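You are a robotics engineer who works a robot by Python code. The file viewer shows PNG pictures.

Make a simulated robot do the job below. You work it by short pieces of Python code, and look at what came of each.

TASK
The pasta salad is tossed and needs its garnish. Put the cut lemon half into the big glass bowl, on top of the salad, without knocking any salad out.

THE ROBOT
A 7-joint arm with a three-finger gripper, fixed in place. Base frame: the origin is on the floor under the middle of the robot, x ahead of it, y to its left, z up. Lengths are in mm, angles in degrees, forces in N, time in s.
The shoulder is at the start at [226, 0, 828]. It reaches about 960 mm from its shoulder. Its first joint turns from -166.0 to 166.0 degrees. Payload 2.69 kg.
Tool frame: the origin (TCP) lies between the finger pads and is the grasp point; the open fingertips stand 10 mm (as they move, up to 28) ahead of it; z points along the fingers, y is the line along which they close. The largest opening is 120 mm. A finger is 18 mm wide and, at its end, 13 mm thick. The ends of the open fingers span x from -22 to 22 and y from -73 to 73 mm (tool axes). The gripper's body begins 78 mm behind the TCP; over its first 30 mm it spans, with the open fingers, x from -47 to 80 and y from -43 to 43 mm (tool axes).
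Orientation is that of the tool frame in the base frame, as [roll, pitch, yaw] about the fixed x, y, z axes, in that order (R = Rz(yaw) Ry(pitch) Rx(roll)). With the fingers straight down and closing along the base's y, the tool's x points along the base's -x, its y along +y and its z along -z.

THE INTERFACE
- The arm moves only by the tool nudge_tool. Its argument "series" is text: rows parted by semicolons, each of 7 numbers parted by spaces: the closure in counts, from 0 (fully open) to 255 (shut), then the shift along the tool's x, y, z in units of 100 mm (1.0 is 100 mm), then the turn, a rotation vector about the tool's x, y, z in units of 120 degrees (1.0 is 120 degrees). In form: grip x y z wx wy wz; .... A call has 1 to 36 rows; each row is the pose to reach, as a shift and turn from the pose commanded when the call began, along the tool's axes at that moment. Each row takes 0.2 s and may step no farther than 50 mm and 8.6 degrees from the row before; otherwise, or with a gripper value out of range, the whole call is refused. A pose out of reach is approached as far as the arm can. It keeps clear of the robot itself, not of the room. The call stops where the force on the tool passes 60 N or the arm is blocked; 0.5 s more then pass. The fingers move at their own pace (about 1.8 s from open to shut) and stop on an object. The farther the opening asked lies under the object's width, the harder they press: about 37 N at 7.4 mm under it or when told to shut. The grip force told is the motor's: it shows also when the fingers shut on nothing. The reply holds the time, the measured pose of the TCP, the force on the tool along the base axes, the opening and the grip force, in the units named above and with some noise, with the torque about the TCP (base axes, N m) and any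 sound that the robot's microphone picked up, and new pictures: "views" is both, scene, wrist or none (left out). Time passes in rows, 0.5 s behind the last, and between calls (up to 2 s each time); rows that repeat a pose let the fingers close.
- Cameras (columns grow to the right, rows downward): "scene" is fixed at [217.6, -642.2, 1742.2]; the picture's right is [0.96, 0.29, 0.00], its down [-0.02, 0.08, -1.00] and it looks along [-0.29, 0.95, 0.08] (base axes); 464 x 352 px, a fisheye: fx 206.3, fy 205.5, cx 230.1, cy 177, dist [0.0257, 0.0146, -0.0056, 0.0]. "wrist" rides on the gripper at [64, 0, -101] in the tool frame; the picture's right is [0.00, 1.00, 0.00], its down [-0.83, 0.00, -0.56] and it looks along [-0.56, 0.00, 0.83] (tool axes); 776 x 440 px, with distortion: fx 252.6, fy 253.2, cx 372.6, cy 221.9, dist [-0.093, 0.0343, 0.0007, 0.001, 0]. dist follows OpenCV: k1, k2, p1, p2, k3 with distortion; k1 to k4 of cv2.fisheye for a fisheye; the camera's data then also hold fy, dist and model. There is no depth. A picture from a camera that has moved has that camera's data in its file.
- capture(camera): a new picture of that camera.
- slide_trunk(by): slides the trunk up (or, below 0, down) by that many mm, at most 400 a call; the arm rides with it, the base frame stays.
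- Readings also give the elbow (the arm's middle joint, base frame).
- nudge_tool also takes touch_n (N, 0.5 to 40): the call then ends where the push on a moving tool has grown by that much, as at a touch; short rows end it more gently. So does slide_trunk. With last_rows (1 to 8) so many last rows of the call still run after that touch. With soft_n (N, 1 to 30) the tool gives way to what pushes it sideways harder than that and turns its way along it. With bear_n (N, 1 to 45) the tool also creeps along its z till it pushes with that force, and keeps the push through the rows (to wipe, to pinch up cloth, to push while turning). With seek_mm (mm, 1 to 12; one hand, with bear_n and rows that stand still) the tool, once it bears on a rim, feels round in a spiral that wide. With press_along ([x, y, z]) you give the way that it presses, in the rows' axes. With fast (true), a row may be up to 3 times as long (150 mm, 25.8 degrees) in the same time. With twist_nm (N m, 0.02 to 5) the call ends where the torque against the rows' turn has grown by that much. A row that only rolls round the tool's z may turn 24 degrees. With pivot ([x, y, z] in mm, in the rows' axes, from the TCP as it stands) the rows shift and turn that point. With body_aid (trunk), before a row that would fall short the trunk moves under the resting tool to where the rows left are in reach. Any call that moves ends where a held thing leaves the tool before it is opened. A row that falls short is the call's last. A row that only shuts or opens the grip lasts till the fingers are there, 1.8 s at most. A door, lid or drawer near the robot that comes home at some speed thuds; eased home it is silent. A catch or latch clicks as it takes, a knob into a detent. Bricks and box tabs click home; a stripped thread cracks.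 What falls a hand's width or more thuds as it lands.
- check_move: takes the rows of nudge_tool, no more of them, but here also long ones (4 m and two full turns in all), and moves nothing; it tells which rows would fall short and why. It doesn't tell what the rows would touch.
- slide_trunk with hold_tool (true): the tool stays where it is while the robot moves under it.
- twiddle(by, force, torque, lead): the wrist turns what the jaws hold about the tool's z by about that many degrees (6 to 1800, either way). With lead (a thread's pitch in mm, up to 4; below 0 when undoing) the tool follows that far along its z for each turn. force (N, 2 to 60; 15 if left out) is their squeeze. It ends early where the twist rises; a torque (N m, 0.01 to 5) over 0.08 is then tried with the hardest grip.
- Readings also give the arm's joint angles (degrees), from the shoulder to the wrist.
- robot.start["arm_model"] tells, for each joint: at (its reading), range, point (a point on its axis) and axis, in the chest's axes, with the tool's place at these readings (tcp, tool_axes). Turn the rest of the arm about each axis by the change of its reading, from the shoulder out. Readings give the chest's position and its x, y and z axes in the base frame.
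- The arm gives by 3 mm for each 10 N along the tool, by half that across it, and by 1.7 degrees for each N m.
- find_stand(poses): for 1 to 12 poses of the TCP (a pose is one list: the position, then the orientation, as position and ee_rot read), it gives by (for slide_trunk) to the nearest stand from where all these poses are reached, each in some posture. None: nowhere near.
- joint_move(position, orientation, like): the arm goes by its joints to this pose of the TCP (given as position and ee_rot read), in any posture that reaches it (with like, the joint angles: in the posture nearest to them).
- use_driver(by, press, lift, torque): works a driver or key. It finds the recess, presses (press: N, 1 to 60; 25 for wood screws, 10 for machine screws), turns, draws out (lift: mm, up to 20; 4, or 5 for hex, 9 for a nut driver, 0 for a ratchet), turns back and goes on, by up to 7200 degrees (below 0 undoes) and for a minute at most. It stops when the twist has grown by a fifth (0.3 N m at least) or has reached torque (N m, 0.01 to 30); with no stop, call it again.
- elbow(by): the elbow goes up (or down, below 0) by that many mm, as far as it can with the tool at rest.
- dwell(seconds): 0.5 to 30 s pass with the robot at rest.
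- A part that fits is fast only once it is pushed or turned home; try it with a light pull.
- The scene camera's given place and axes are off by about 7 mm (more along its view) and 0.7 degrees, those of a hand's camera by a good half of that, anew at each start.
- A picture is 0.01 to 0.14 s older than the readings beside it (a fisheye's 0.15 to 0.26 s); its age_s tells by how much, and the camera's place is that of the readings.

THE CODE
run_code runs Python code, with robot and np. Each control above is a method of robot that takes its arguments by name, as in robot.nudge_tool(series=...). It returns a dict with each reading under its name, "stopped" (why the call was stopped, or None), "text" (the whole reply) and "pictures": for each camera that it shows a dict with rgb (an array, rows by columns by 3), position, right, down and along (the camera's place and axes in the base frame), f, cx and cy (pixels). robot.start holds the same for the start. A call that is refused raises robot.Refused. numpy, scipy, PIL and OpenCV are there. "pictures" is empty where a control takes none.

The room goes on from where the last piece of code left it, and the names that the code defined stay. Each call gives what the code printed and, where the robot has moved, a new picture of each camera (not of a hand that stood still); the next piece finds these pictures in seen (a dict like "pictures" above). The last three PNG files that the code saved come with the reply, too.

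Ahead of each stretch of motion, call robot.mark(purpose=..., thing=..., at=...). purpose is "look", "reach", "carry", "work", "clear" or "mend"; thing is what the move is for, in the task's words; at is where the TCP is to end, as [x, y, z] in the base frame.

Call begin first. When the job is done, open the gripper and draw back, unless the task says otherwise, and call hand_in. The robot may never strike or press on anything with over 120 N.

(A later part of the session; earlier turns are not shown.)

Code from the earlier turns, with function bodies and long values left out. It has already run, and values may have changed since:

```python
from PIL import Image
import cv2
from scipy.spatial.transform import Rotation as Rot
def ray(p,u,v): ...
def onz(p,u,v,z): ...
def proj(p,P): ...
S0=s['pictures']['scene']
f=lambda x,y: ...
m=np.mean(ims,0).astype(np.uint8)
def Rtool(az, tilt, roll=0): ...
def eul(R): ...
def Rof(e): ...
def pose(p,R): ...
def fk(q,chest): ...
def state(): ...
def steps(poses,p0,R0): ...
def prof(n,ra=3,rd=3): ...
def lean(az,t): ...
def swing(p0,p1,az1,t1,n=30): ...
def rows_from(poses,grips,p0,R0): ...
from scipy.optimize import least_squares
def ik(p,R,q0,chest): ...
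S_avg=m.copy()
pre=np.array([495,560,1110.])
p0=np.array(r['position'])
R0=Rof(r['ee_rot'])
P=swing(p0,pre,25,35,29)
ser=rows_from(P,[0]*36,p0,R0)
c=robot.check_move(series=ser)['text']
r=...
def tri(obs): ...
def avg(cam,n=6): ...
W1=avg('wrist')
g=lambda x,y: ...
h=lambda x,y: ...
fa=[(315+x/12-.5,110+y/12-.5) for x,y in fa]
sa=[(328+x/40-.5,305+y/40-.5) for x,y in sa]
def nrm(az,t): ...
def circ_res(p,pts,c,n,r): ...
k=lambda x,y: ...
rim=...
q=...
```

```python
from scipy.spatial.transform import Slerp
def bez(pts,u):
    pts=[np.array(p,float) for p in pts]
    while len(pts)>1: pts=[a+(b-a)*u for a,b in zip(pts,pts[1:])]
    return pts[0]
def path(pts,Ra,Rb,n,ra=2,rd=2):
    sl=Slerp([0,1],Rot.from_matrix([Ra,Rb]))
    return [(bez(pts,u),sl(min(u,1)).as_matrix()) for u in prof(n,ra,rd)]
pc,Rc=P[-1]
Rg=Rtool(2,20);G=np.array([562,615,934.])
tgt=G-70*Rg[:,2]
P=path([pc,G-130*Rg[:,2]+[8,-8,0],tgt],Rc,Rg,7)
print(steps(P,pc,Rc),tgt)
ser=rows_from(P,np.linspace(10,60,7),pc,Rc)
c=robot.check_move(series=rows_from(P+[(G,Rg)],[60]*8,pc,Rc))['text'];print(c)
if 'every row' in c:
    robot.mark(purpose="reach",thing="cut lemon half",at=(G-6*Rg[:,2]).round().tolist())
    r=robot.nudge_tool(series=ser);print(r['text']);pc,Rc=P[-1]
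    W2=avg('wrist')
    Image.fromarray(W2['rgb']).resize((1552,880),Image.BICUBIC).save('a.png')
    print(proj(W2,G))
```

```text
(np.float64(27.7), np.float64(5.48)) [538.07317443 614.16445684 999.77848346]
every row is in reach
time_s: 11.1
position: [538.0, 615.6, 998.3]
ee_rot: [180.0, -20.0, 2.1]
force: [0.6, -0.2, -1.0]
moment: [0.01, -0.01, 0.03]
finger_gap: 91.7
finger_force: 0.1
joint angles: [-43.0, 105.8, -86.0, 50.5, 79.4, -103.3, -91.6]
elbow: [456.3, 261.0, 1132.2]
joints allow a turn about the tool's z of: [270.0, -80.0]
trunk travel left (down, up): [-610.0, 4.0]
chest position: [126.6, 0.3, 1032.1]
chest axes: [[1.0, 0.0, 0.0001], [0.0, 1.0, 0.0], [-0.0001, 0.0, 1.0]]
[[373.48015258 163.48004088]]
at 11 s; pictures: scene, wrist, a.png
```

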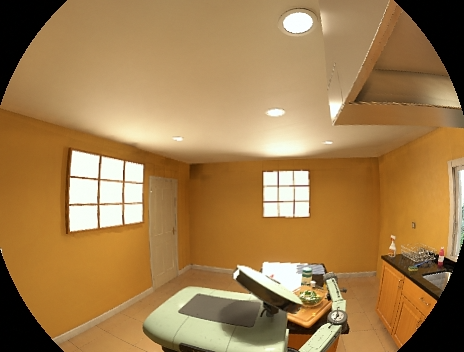

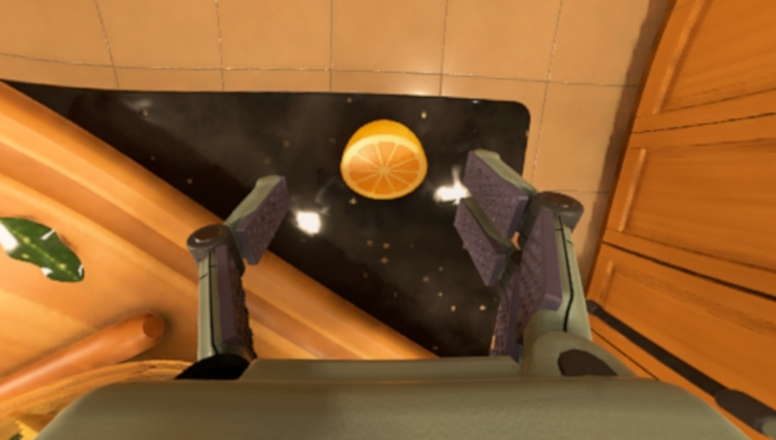

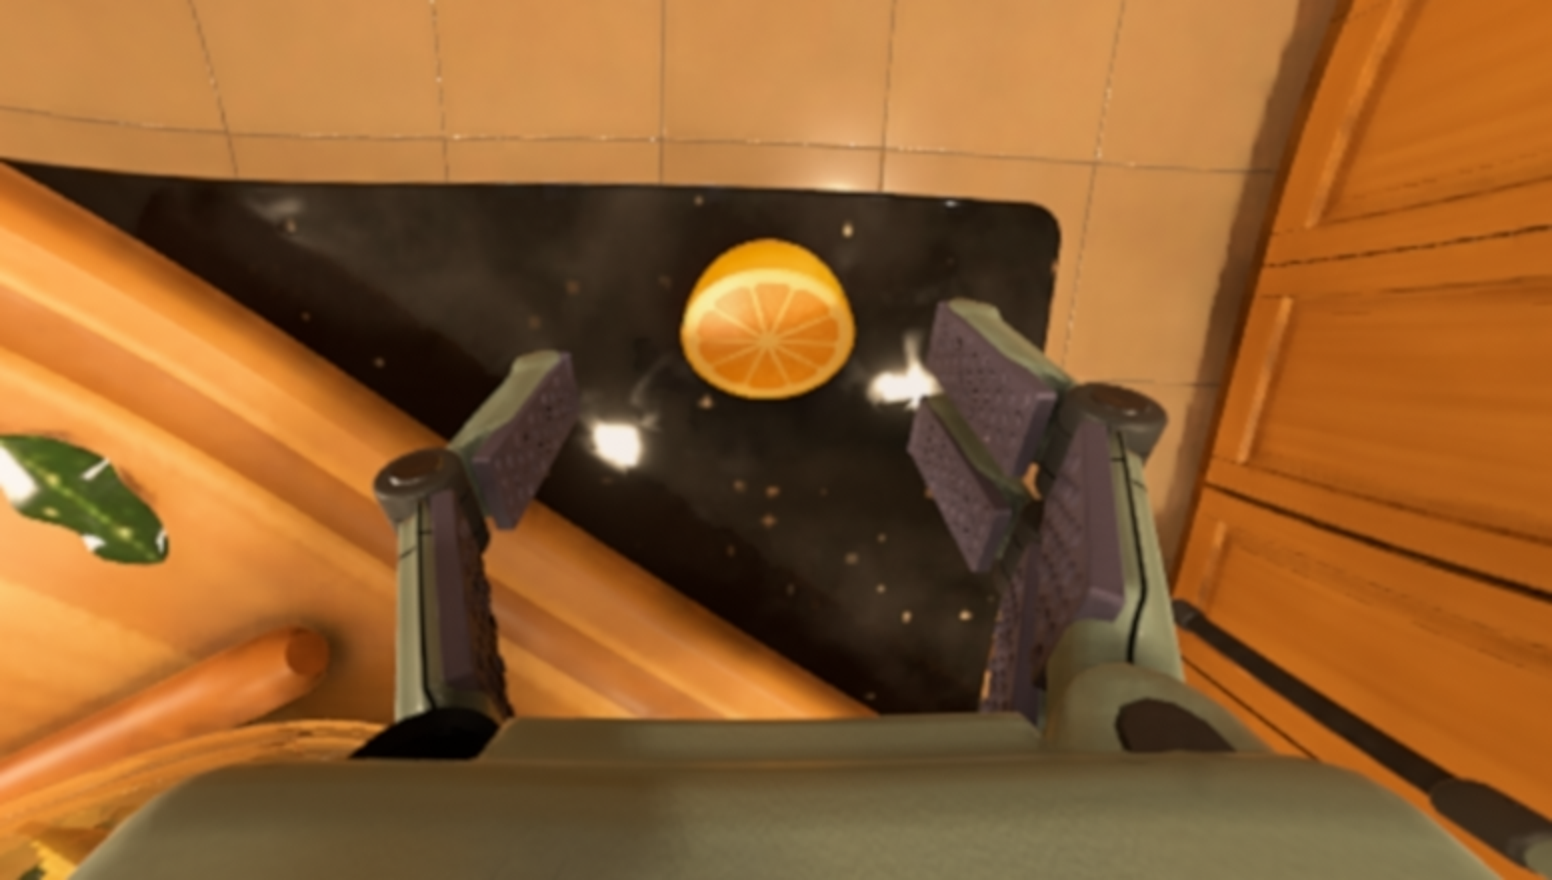

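```python
print({k_:v for k_,v in W2.items() if k_!='rgb'})
def spot(p,x,y,w=3):
    u,v=h(x,y);u0,v0=int(round(u)),int(round(v));a=p['rgb'][v0-w:v0+w+1,u0-w:u0+w+1].astype(float).sum(2)
    a=np.clip(a-(np.median(a)+.3*(a.max()-np.median(a))),0,None);yy,xx=np.mgrid[-w:w+1,-w:w+1]
    return u0+(a*xx).sum()/a.sum(),v0+(a*yy).sum()/a.sum()
pairs=[((785,282),(847,230)),((665,344),(706,402)),((780,460),(965,615)),((826,401),None),((576,286),(534,322)),((682,416),(772,491)),((671,435),(769,520)),((663,404),(739,485)),((711,234),(698,201))]
M=[]
for a,b in pairs:
    if b: 
        o=[(W1,spot(W1,*a)),(W2,spot(W2,*b))];print(a,tri(o));M.append(o)
lem=[(W1,(315+495/12-.5,110+517/12-.5)),(W2,h(766,340))]
print('lemon',tri(lem))
print('spoon end',tri([(W1,k(735,445)),(W2,h(307,652))]))
print('leaf tip',tri([(W1,k(640,303)),(W2,h(165,558))]))
Image.fromarray(W2['rgb'][110:210,335:435]).resize((1000,1000),Image.BICUBIC).save('a.png')
def ortho(p,z,x0,x1,y0,y1,sc=4):
    xs=np.arange(x1,x0,-1/sc);ys=np.arange(y1,y0,-1/sc);Y,X=np.meshgrid(ys,xs)
    uv=proj(p,np.c_[X.ravel(),Y.ravel(),X.ravel()*0+z]).reshape(*X.shape,2).astype(np.float32)
    return cv2.remap(p['rgb'],uv[...,0],uv[...,1],cv2.INTER_CUBIC)
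o=np.hstack([ortho(W1,905,420,630,490,720,3),ortho(W2,905,420,630,490,720,3)])
Image.fromarray((255*(o/255.)**.6).astype(np.uint8)).save('b.png')
```

```text
{'position': array([ 564.1,  616.1, 1116.4]), 'right': array([ 0.0405, -0.9992,  0.0022]), 'down': array([-0.9706, -0.0388,  0.2374]), 'along': array([-0.2371, -0.0118, -0.9714]), 'f': 252.6, 'cx': 372.6, 'cy': 221.9, 'fy': 253.2, 'dist': array([-0.093 ,  0.0343,  0.0007,  0.001 ,  0.    ]), 'model': 'radial', 'age_s': 0.069}
(785, 282) (array([596.9, 581.2, 925.8]), [1.0, 1.0])
(665, 344) (array([531.6, 631.4, 920. ]), [1.7, 1.7])
(780, 460) (array([491.9, 547.9, 995.9]), [5.5, 5.5])
(576, 286) (array([558.9, 745.3, 814.7]), [3.9, 3.9])
(682, 416) (array([495.7, 603.5, 918.5]), [1.7, 1.7])
(671, 435) (array([482.6, 604.3, 918.5]), [1.7, 1.7])
(663, 404) (array([497.8, 617.5, 918.4]), [1.6, 1.6])
(711, 234) (array([602.7, 632.4, 941.5]), [0.4, 0.4])
lemon (array([557.9, 610.1, 952.1]), [1.1, 1.1])
spoon end (array([459.1, 754.2, 986.1]), [2.7, 2.7])
leaf tip (array([480.5, 814.1, 967.9]), [1.6, 1.6])
at 11 s; pictures: a.png, b.png
```

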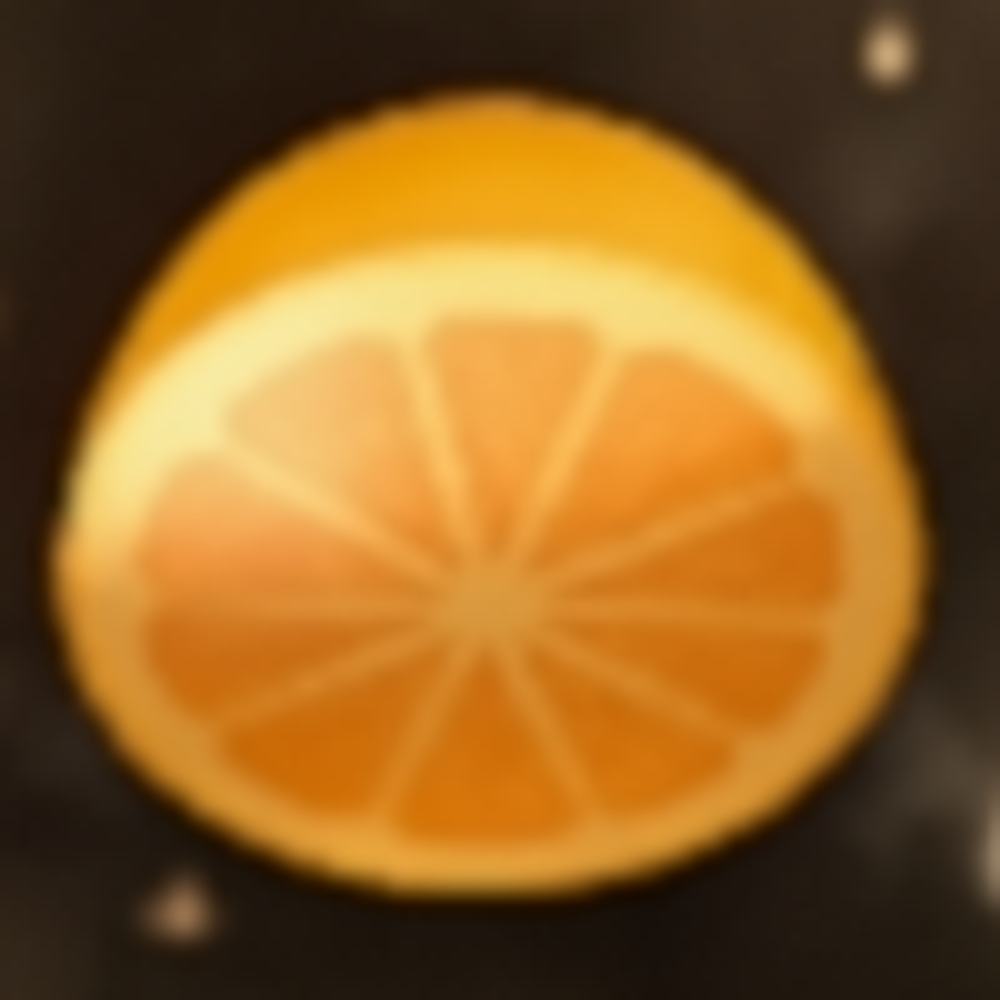

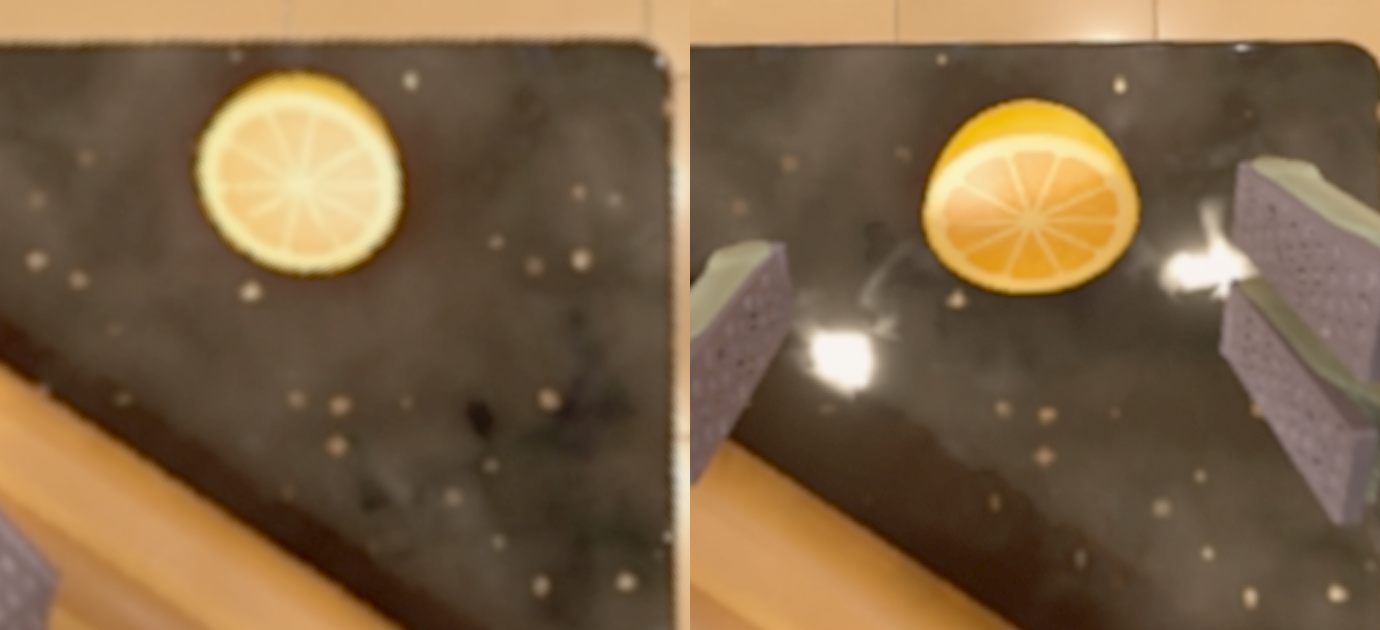

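```python
op=[((410,80),(1120,86)),((250,292),(956,300)),((297,400),(1003,409)),((340,405),(1047,415)),((337,446),(1045,456)),((86,157),(789,164)),((37,200),(740,207)),((236,56),(942,60)),((452,497),(1162,508)),((490,465),(1200,476)),((498,542),(1208,553)),((541,585),(1250,597)),((625,582),(1337,593)),((289,492),(995,502))]
M=[]
for a,b in op:
    ua=proj(W1,[630-a[1]/3,720-a[0]/3,905])[0];ub=proj(W2,[630-b[1]/3,720-(b[0]-690)/3,905])[0]
    M.append((spot(W1,*(2*(ua+.5)),2),spot(W2,*(2*(ub+.5)),3)))
CT=dict(W1);CT.update(position=np.array([64,0,-101.]),right=np.array([0,1.,0]),down=np.array([-.8315,0,-.5555]),along=np.array([-.5555,0,.8315]))
Rm=Rof(r['ee_rot']);print('cam in tool',Rm.T@(W2['position']-r['position']),Rm.T@W2['along'],Rm.T@W2['right'])
CT.update(position=Rm.T@(W2['position']-r['position']),right=Rm.T@W2['right'],down=Rm.T@W2['down'],along=Rm.T@W2['along'])
def corr(p,e):
    A=np.stack([p['right'],p['down'],p['along']],1);q=dict(p)
    q['position']=p['position']+A@e[:3];B=A@Rot.from_rotvec(e[3:6],degrees=True).as_matrix()
    q['right'],q['down'],q['along']=B.T;return q
def fres(c,z2):
    o=[]
    for X,uv in [((9,-60,10),(499,373)),((-9,-60,10),(517,433)),((22,60,10),(1015,318)),((4,60,10),(997,385)),((-4,60,10),(988,418)),((-22,60,10),(971,470)),
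                 ((9,-45.9,z2),(570,353)),((-9,-45.9,z2),(581,412)),((22,45.9,z2),(939,303)),((4,45.9,z2),(927,362)),((-4,45.9,z2),(922,400)),((-22,45.9,z2),(908,447))]:
        o+=list(proj(c,X)[0]-h(*uv))
    return np.array(o)
def res(x,wf):
    e=x[:6];a=corr(W1,e);b=corr(corr(W2,e),x[8:14]);o=[]
    for ua,ub in M: o+=list((proj(b,onz(a,*ua,x[6]))[0]-ub)/.4)
    return np.r_[o,fres(corr(CT,e),x[7])*wf,e[:3]/2.5,e[3:]/.3,x[8:11]/.5,x[11:14]/.1]
lem=[(315+495/12-.5,110+517/12-.5),(335+48.8-.5,110+60.3-.5)]
for wf in (0,.4):
    q=least_squares(res,np.r_[np.zeros(6),918,18,np.zeros(6)],args=(wf,));print(q.x.round(2),q.fun[:28].std(),np.sqrt(np.diag(np.linalg.pinv(q.jac.T@q.jac))).round(2)[:8])
    E=q.x[:6];A1=corr(W1,E);A2=corr(corr(W2,E),q.x[8:14])
    L=tri([(A1,lem[0]),(A2,lem[1])]);print('lemon',L,fres(corr(CT,E),q.x[7]).round(1))
fb=[(55,570),(85,450),(170,355),(300,280),(480,243),(650,270),(800,355),(895,470),(925,570),(890,690),(780,800),(640,870),(480,897),(320,875),(190,805),(90,700)]
fb=[(335+x/10-.5,110+y/10-.5) for x,y in fb]
q=least_squares(lambda x:np.r_[circ_res(A1,fa,x[:3],nrm(x[3],x[4]),x[5]),circ_res(A2,fb,x[:3],nrm(x[3],x[4]),x[5])],[558,610,950,180,40,29]);print(q.x.round(1),q.fun.std())
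```

```text
cam in tool [  64.91930144    0.4567366  -102.05070158] [-0.55529617  0.00310385  0.83163101] [ 4.37816016e-03  1.00001300e+00 -7.47671121e-04]
code11:26: RuntimeWarning: invalid value encountered in sqrt
  q=least_squares(res,np.r_[np.zeros(6),918,18,np.zeros(6)],args=(wf,));print(q.x.round(2),q.fun[:28].std(),np.sqrt(np.diag(np.linalg.pinv(q.jac.T@q.jac))).round(2)[:8])
[ 5.10000e-01  3.73000e+00  7.30000e-01 -2.80000e-01  3.00000e-01
  1.30000e-01  9.18110e+02 -2.73652e+03 -3.10000e-01  1.30000e-01
 -5.00000e-02 -3.00000e-02 -2.00000e-02 -1.00000e-02] 0.34533663641940254 [2.01 1.63 2.3  0.2  0.21 0.29 2.48  nan]
lemon (array([553.7, 607.2, 949.7]), [0.1, 0.1]) [  -0.6   -4.5   -0.9   -3.8  -11.7   -1.7  -11.9   -1.2  -11.1   -4.1
  -10.3   -2.5   91.7 -125.4   86.2 -157.3 -103.2  -98.8  -97.2 -130.6
  -94.7 -150.6  -87.7 -176.5]
[-2.6800e+00  1.7700e+00  5.4800e+00 -3.6000e-01  3.1000e-01  2.9000e-01
  9.1315e+02  2.0230e+01 -5.4000e-01  1.9000e-01 -1.3000e-01 -3.0000e-02
 -6.0000e-02 -1.0000e-02] 0.34459891665605613 [0.62 0.64 0.86 0.16 0.18 0.23 1.44 1.27]
lemon (array([554.1, 610.6, 944.7]), [0.1, 0.1]) [ 0.9 -2.   0.9 -0.3 -0.1 -0.6 -1.4  1.1 -1.1 -1.5 -1.2  0.8  0.2 -1.1
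  0.7 -0.   0.5 -1.  -0.5  3.2 -0.9 -2.3  0.2  1.7]
[553.4 610.9 945.3 180.6  40.7  28.2] 0.4063725808080251
at 11 s; pictures: none, as the robot has not moved
```

```python
Rg=Rtool(1,20);G=np.array([553.5,610.3,952.])
P=path([pc,G-25*Rg[:,2],G],Rc,Rg,5,1,2)
gr=[60]*4+[70]+[100,125,147,147,147]
P=P+[P[-1]]*5
robot.mark(purpose="reach",thing="cut lemon half",at=G.tolist())
r=robot.nudge_tool(series=rows_from(P,gr,pc,Rc));print(r['text']);pc,Rc=P[-1]
W3=avg('wrist')
Image.fromarray(W3['rgb']).resize((1552,880),Image.BICUBIC).save('a.png')
```

```text
time_s: 14.1
position: [553.6, 610.6, 950.8]
ee_rot: [179.9, -19.9, 1.0]
force: [-0.1, -0.1, 0.3]
mean force: [0.03, 0.04, 0.24]
moment: [-0.01, -0.02, -0.03]
finger_gap: 52.5
finger_force: 4.1
joint angles: [-40.0, 101.7, -86.3, 54.4, 77.2, -100.7, -89.2]
elbow: [472.1, 254.7, 1106.9]
joints allow a turn about the tool's z of: [270.0, -80.0]
trunk travel left (down, up): [-610.0, 4.0]
chest position: [126.7, 0.3, 1032.1]
chest axes: [[1.0, 0.0, 0.0], [0.0, 1.0, 0.0], [0.0, 0.0, 1.0]]
at 14 s; pictures: scene, wrist, a.png
```

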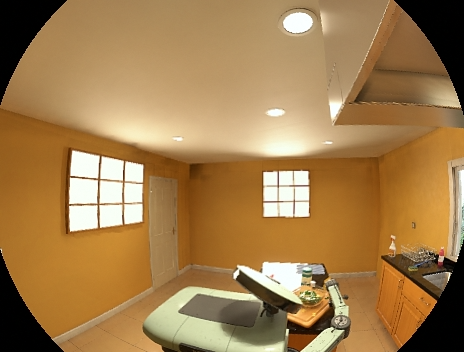

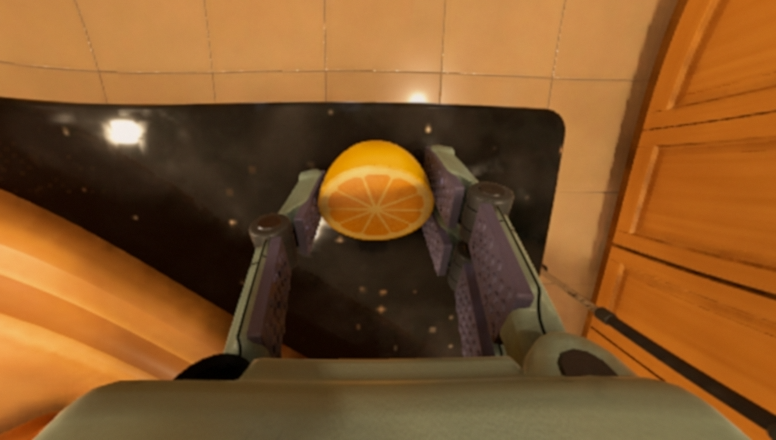

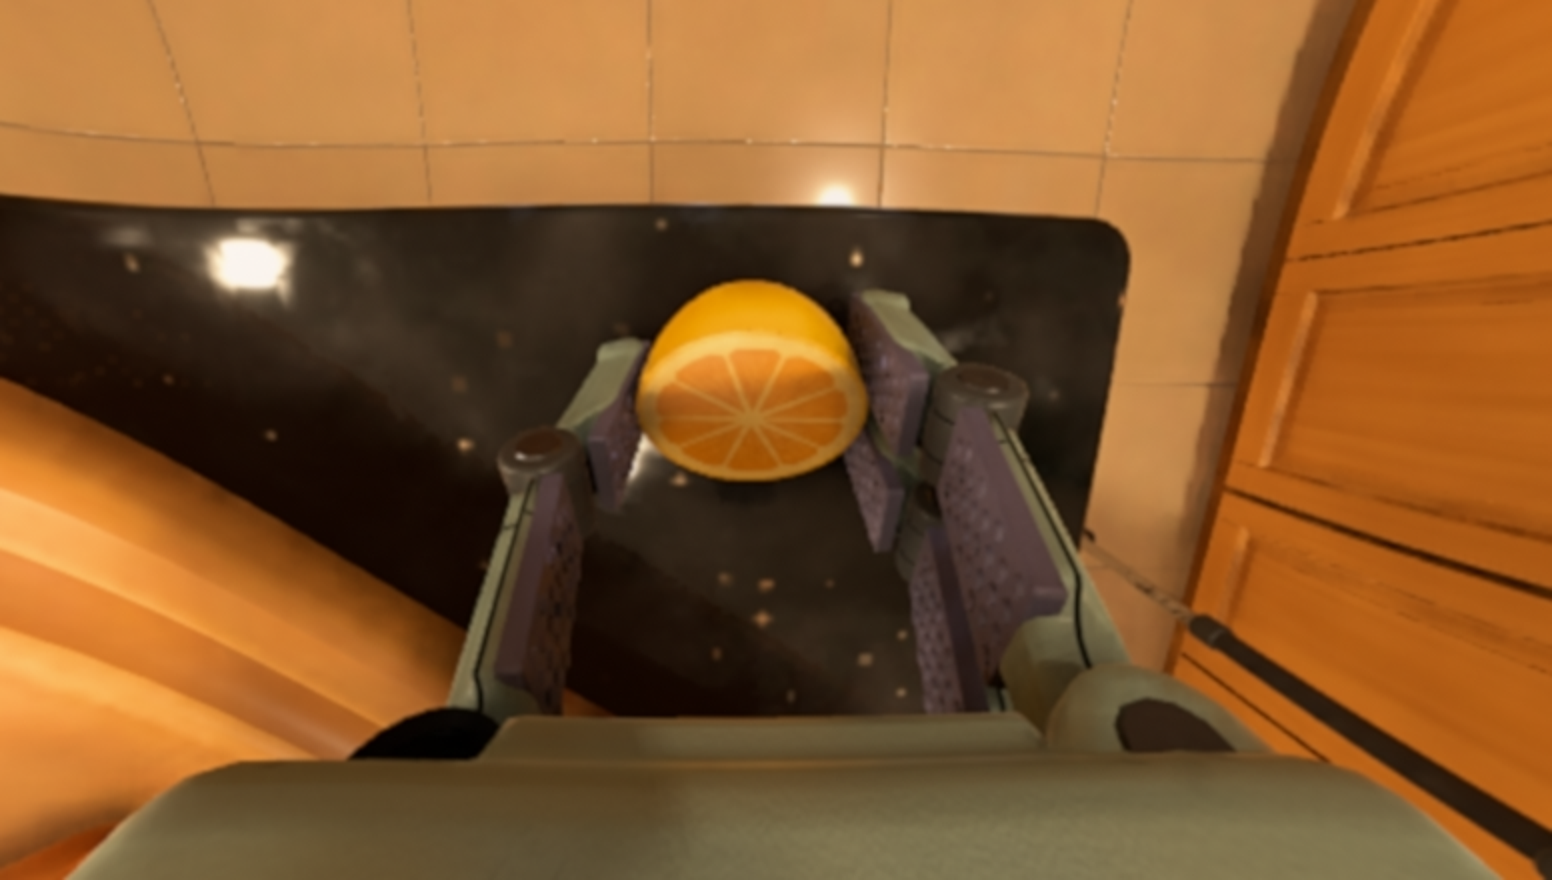

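```python
A3=corr(W3,E)
print('lemon',tri([(A1,lem[0]),(A2,lem[1]),(A3,h(751,417))]))
print('leaf tip',tri([(A1,k(640,303)),(A2,h(165,558))]),'spoon',tri([(A1,k(735,445)),(A2,h(307,652))]))
kn=[(np.array([554,610.6,945]),(328+440/40-.5,305+435/40-.5)),(onz(A1,*h(912,318),913),g(1112,968)),(onz(A1,*h(612,617),962),g(612,765)),(onz(A1,*h(478,688),962),g(462,705)),(onz(A1,*h(312,225),958),g(805,530))]
for X,uv in kn: print(X.round(),(proj(S0,X)[0]-uv).round(1))
q=least_squares(lambda e:np.r_[np.concatenate([(proj(corr(S0,e),X)[0]-uv)/.5 for X,uv in kn]),e[:3]/5,e[3:]/.5],np.zeros(6));print(q.x.round(2),q.fun[:10].round(1))
SC=corr(S0,q.x)
big=np.array(Image.fromarray(S_avg[275:320,280:335]).resize((1320,1080),Image.LANCZOS))
Image.fromarray(big).save('a.png')
for z,col in ((1040,(255,0,0)),(1060,(0,0,255)),(1080,(0,255,255))):
    q=least_squares(lambda x:circ_res(A1,rim,np.array([x[0],x[1],z]),nrm(0,0),x[2]),[380,750,130]);print(z,q.x.round(1),q.fun.round(1))
    th=np.linspace(0,2*np.pi,100);uv=proj(SC,np.c_[q.x[0]+q.x[2]*np.cos(th),q.x[1]+q.x[2]*np.sin(th),th*0+z])
    for u in (uv+.5-[280,275])*24: cv2.circle(big,tuple(int(a) for a in u),3,col,-1)
Image.fromarray(big).save('b.png')
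print('salad mid',tri([(A1,k(350,880)),(SC,g(550,510))]))
print('base',onz(SC,*g(555,665),956))
```

```text
lemon (array([554.1, 610.8, 944.5]), [0.3, 0.1, 0.4])
leaf tip (array([478.9, 809.9, 966.3]), [0.4, 0.4]) spoon (array([457.4, 752.9, 983.2]), [1.2, 1.2])
[554. 611. 945.] [-1.7 -0.9]
[609. 500. 913.] [-1.4 -1.1]
[380. 587. 962.] [-2.1  0.3]
[313. 636. 962.] [-1.9  0.5]
[501. 835. 958.] [-2.2  0.1]
[-0.92 -0.22  0.94 -0.22 -0.8  -0.33] [ 0.2 -1.2  0.5 -1.1 -0.5  0.9 -0.1  0.9 -0.4  0.5]
1040 [338.7 764.8 138.2] [ 0.9  1.  -0.1 -1.1 -1.9 -1.8  1.4  4.   1.9 -4.3]
1060 [354.8 742.6 123.2] [ 0.8  0.9 -0.1 -1.  -1.7 -1.6  1.2  3.6  1.7 -3.9]
1080 [371.  720.5 108.2] [ 0.7  0.8 -0.  -0.9 -1.5 -1.4  1.1  3.1  1.5 -3.4]
salad mid (array([ 350.9,  752.2, 1021. ]), [7.1, 7.1])
base [360.60874233 694.06051078 956.        ]
at 14 s; pictures: a.png, b.png
```

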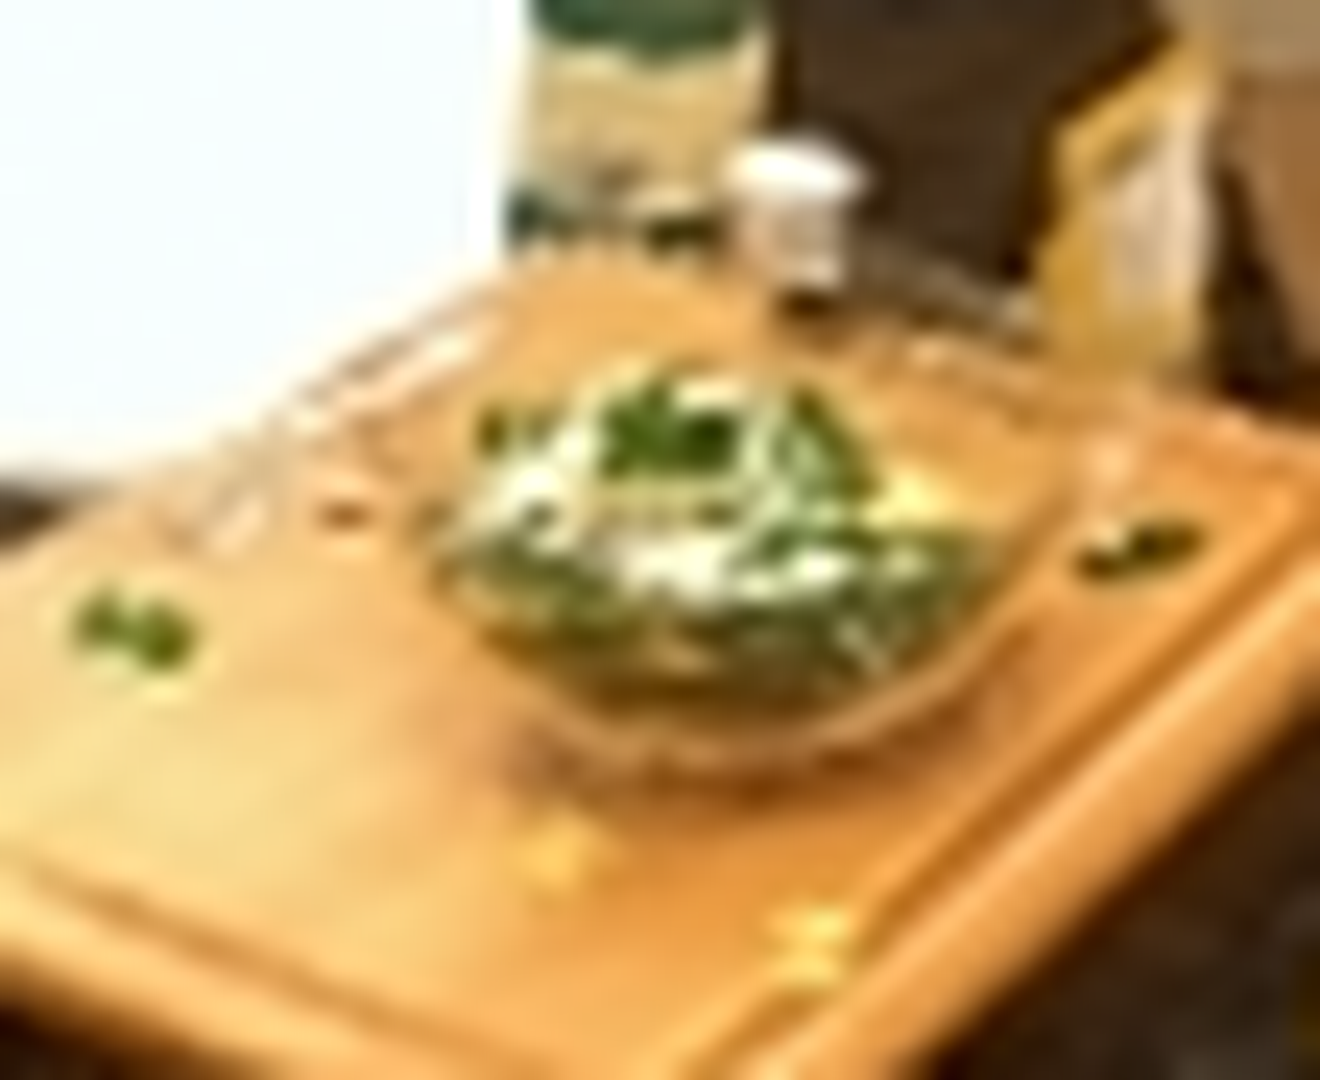

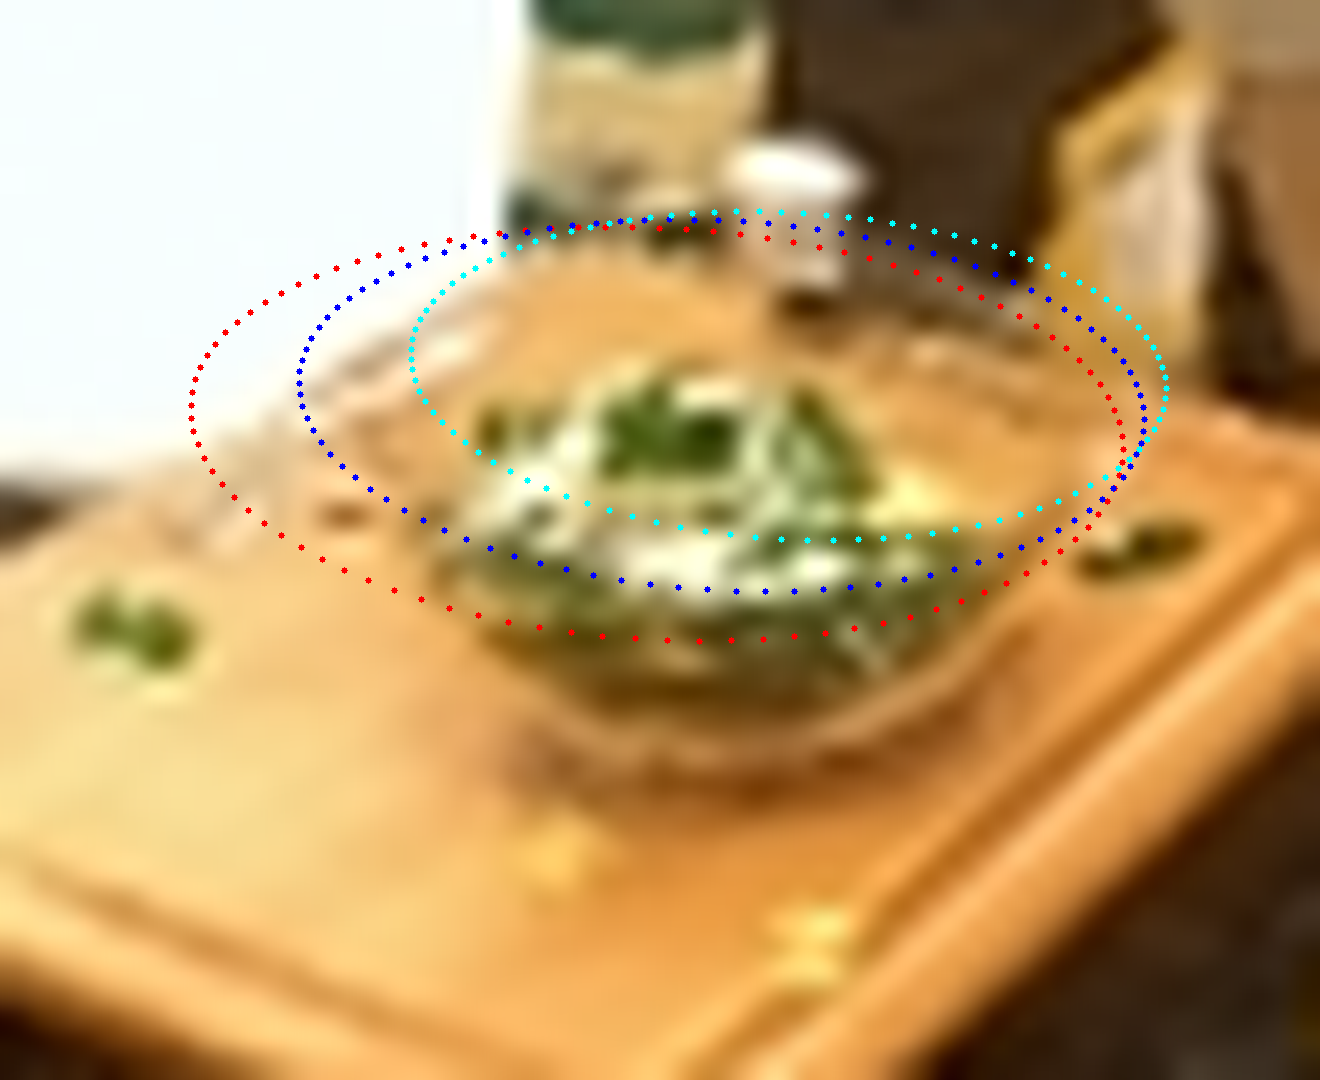

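```python
Rh=Rtool(60,30);H=np.array([348,715,1125.])
P=path([pc,[540,604,1130],[490,615,1175],H],Rc,Rh,18,3,3)
th=np.linspace(0,2*np.pi,200);RIM=np.c_[355+123*np.cos(th),743+123*np.sin(th),th*0+1062]
Lt=Rg.T@(np.array([558,610.7,940])-G)
print(steps(P,pc,Rc),[int(np.linalg.norm(RIM-(p+R@Lt),axis=1).min()) for p,R in P])
c=robot.check_move(series=rows_from(P+[(np.array([352,738,1045.]),Rtool(60,26))],[155]*36,pc,Rc))['text'];print(c)
if 'every row' in c:
    r=robot.nudge_tool(series="155 0 0 0 0 0 0");print(r['finger_gap'],r['finger_force'],r['force'])
    if r['finger_force']>8 and r['finger_gap']>47.5:
        robot.mark(purpose="carry",thing="cut lemon half",at=[352,738,1048])
        r=robot.nudge_tool(series=rows_from(P,[155]*36,pc,Rc));print(r['text']);pc,Rc=P[-1]
        W4=avg('wrist')
        Image.fromarray(W4['rgb']).resize((1552,880),Image.BICUBIC).save('a.png')
```

```text
(np.float64(29.1), np.float64(3.98)) [164, 152, 136, 119, 107, 98, 92, 87, 83, 78, 74, 71, 71, 76, 88, 101, 110, 113]
every row is in reach
51.5 16.0 [0.5, 0.6, 1.1]
time_s: 18.7
position: [347.1, 715.5, 1123.6]
ee_rot: [179.8, -29.9, 60.0]
force: [-0.2, 0.2, -0.8]
moment: [0.01, -0.03, 0.0]
finger_gap: 51.5
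finger_force: 16.0
joint angles: [-57.4, 113.3, -79.2, 49.0, 78.7, -92.9, -134.3]
elbow: [374.1, 296.9, 1181.3]
joints allow a turn about the tool's z of: [310.0, -30.0]
trunk travel left (down, up): [-610.0, 4.0]
chest position: [126.0, 0.3, 1032.5]
chest axes: [[1.0, 0.0, -0.0001], [0.0, 1.0, -0.0001], [0.0001, 0.0001, 1.0]]
at 19 s; pictures: scene, wrist, a.png
```

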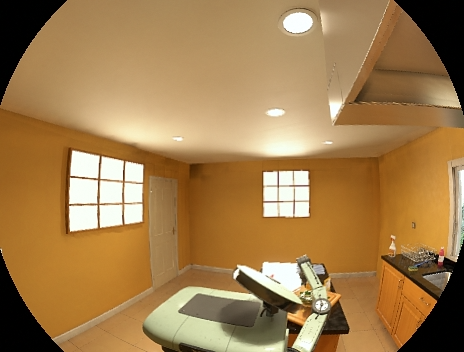

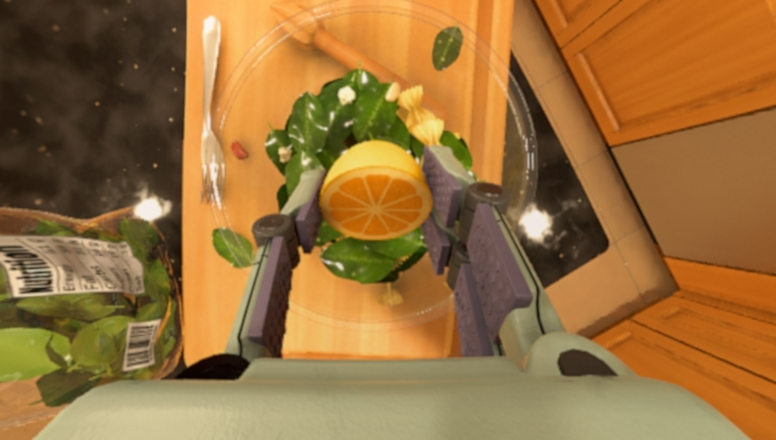

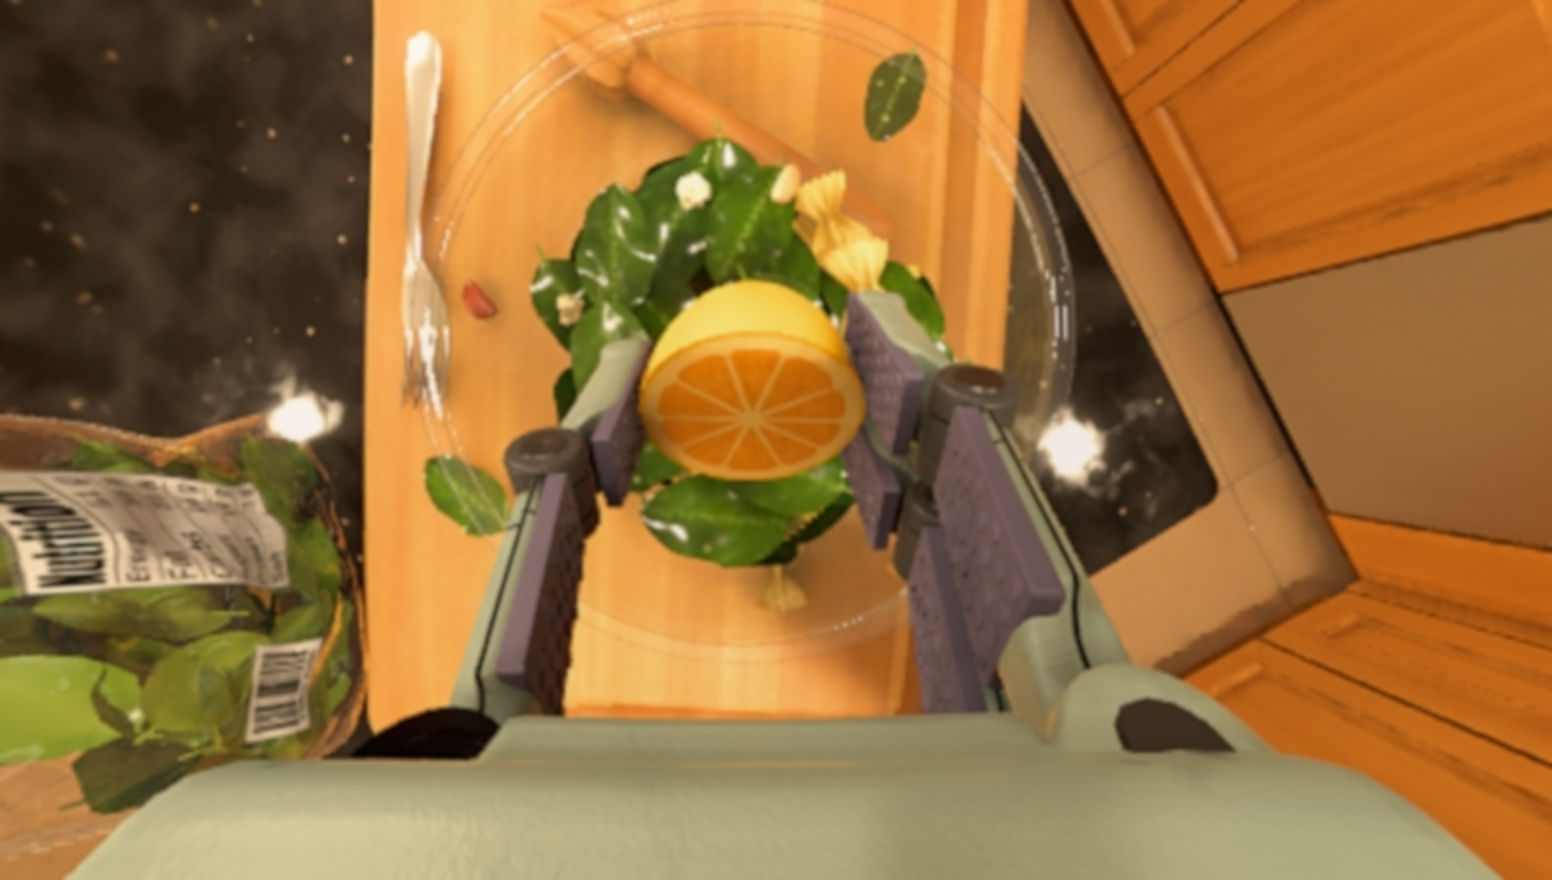

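```python
A4=corr(W4,E)
rim4=[h(*a) for a in [(440,205),(490,115),(560,50),(640,12),(850,12),(960,80),(1035,180),(1075,300),(1068,410),(880,632),(740,662),(600,628),(425,440)]]
q=least_squares(lambda x:np.r_[circ_res(A1,rim[:7],x[:3],nrm(0,0),x[3]),circ_res(A4,rim4,x[:3],nrm(0,0),x[3])],[355,743,1060,123]);print(q.x.round(1),q.fun.round(1));BW=q.x
for n,a,b in [('feta1',(105,670),(693,190)),('nut',(297,548),(785,184)),('feta2',(55,1005),(569,307)),('pasta tip',(457,440),(840,172)),('pasta tip2',(570,508),(885,242)),('leaf dot',(578,1250),(707,547)),('leaftip',(450,1270),(643,515)),('stem',(282,748),(741,268)),('boardleaf',(640,303),(880,141)),('fork',(30,1335),(404,408))]:
    print(n,tri([(A1,k(*a)),(A4,h(*b))]))
o=np.hstack([ortho(A1,1015,250,460,640,850,3.5),ortho(A4,1015,250,460,640,850,3.5)])
for off in (0,735): cv2.drawMarker(o,(int((850-BW[1])*3.5)+off,int((460-BW[0])*3.5)),(255,0,0))
Image.fromarray(o).save('a.png')
Image.fromarray(W4['rgb'][50:300,250:490]).resize((1200,1250),Image.BICUBIC).save('b.png')
```

```text
[ 359.6  740.9 1062.8  118.6] [ 0.5  0.6 -0.3 -1.1 -1.5 -0.9  2.6 -1.2 -0.   0.4  0.   0.5 -0.6 -1.1
  1.1  1.5 -0.8 -0.8 -1.1  2.2]
feta1 (array([ 373. ,  804.7, 1035.1]), [0.2, 0.2])
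nut (array([ 407.1,  789.6, 1031.4]), [0.3, 0.3])
feta2 (array([ 304.3,  793.2, 1025.5]), [0.3, 0.3])
pasta tip (array([ 436.1,  788.1, 1014.8]), [0.0, 0.0])
pasta tip2 (array([ 435.2,  750.5, 1022.3]), [0.2, 0.2])
leaf dot (array([ 304.3,  676.7, 1031.7]), [0.2, 0.2])
leaftip (array([ 286.5,  701.2, 1027.3]), [0.6, 0.6])
stem (array([ 373.5,  767.4, 1037.7]), [0.2, 0.2])
boardleaf (array([479.5, 804.6, 972.7]), [0.4, 0.4])
fork (array([191.8, 811.5, 978.4]), [1.0, 1.0])
at 19 s; pictures: a.png, b.png
```

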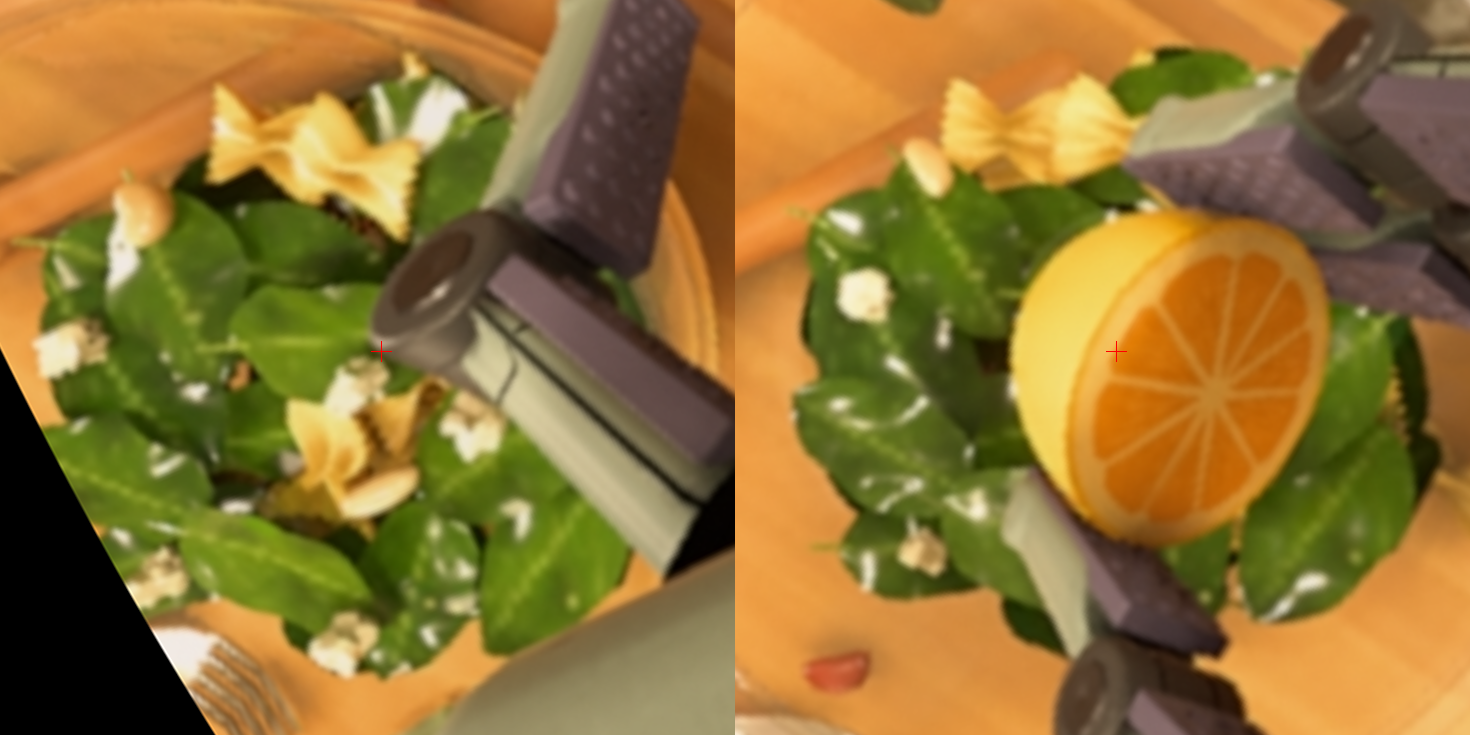

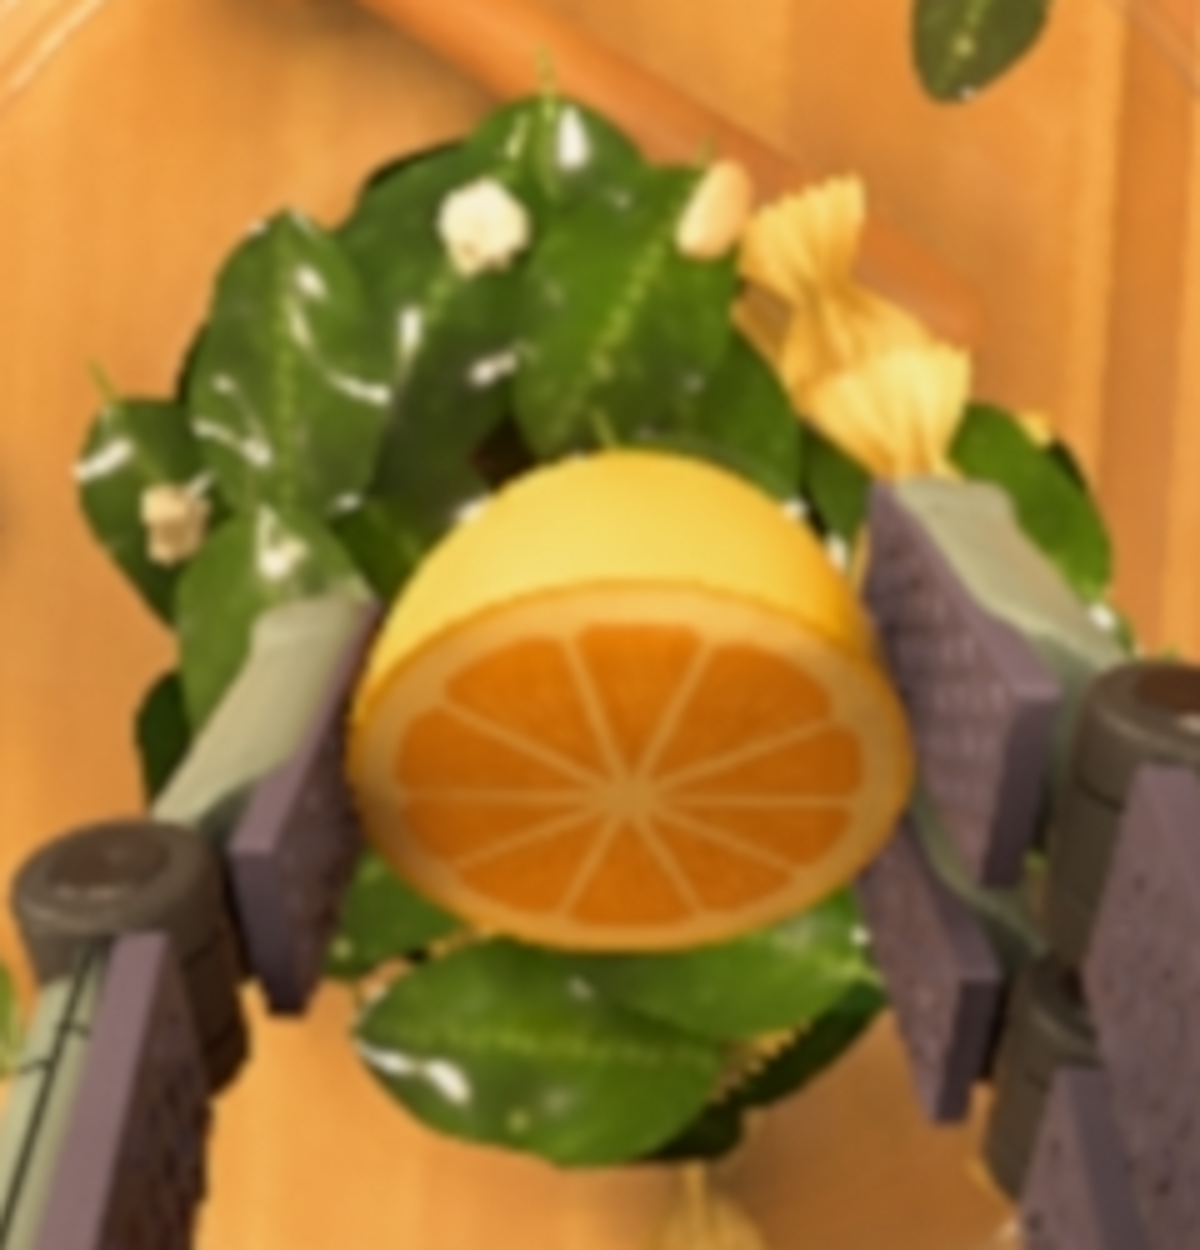

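```python
Rp=Rtool(62,25);T=np.array([356,735,1084.])
P=path([pc,[355,733,1105],T],Rc,Rp,5,1,1)
P+=[(T-[0,0,d],Rp) for d in np.r_[3,5.5,np.arange(7.5,26,1.5)]]
ser=rows_from(P,[155]*36,pc,Rc)
c=robot.check_move(series=ser)['text'];print(c,len(P))
if 'every row' in c:
    robot.mark(purpose="carry",thing="cut lemon half",at=[356,735,1070])
    r=robot.nudge_tool(series=ser,touch_n=1.5);print(r['text'])
    W5=avg('wrist')
    Image.fromarray(W5['rgb']).resize((1552,880),Image.BICUBIC).save('a.png')
    print(robot.capture(camera='wrist')['text'])
```

```text
every row is in reach 20
time_s: 22.4
position: [356.2, 736.1, 1073.0]
ee_rot: [179.9, -24.9, 62.0]
force: [1.0, -0.6, 0.5]
moment: [-0.02, 0.03, -0.02]
finger_gap: 51.5
finger_force: 16.0
joint angles: [-62.0, 108.8, -79.5, 39.1, 78.0, -91.9, -141.6]
elbow: [354.4, 314.5, 1153.7]
joints allow a turn about the tool's z of: [320.0, -30.0]
trunk travel left (down, up): [-610.0, 3.0]
chest position: [125.9, 0.3, 1032.5]
chest axes: [[1.0, 0.0, 0.0], [0.0, 1.0, 0.0], [0.0, 0.0, 1.0]]
stopped in row 12: the force on the tool changed by as much as was asked; the commanded pose now lies on the row's line, as far along as the tool got
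taken
at 23 s; pictures: scene, wrist, a.png
```

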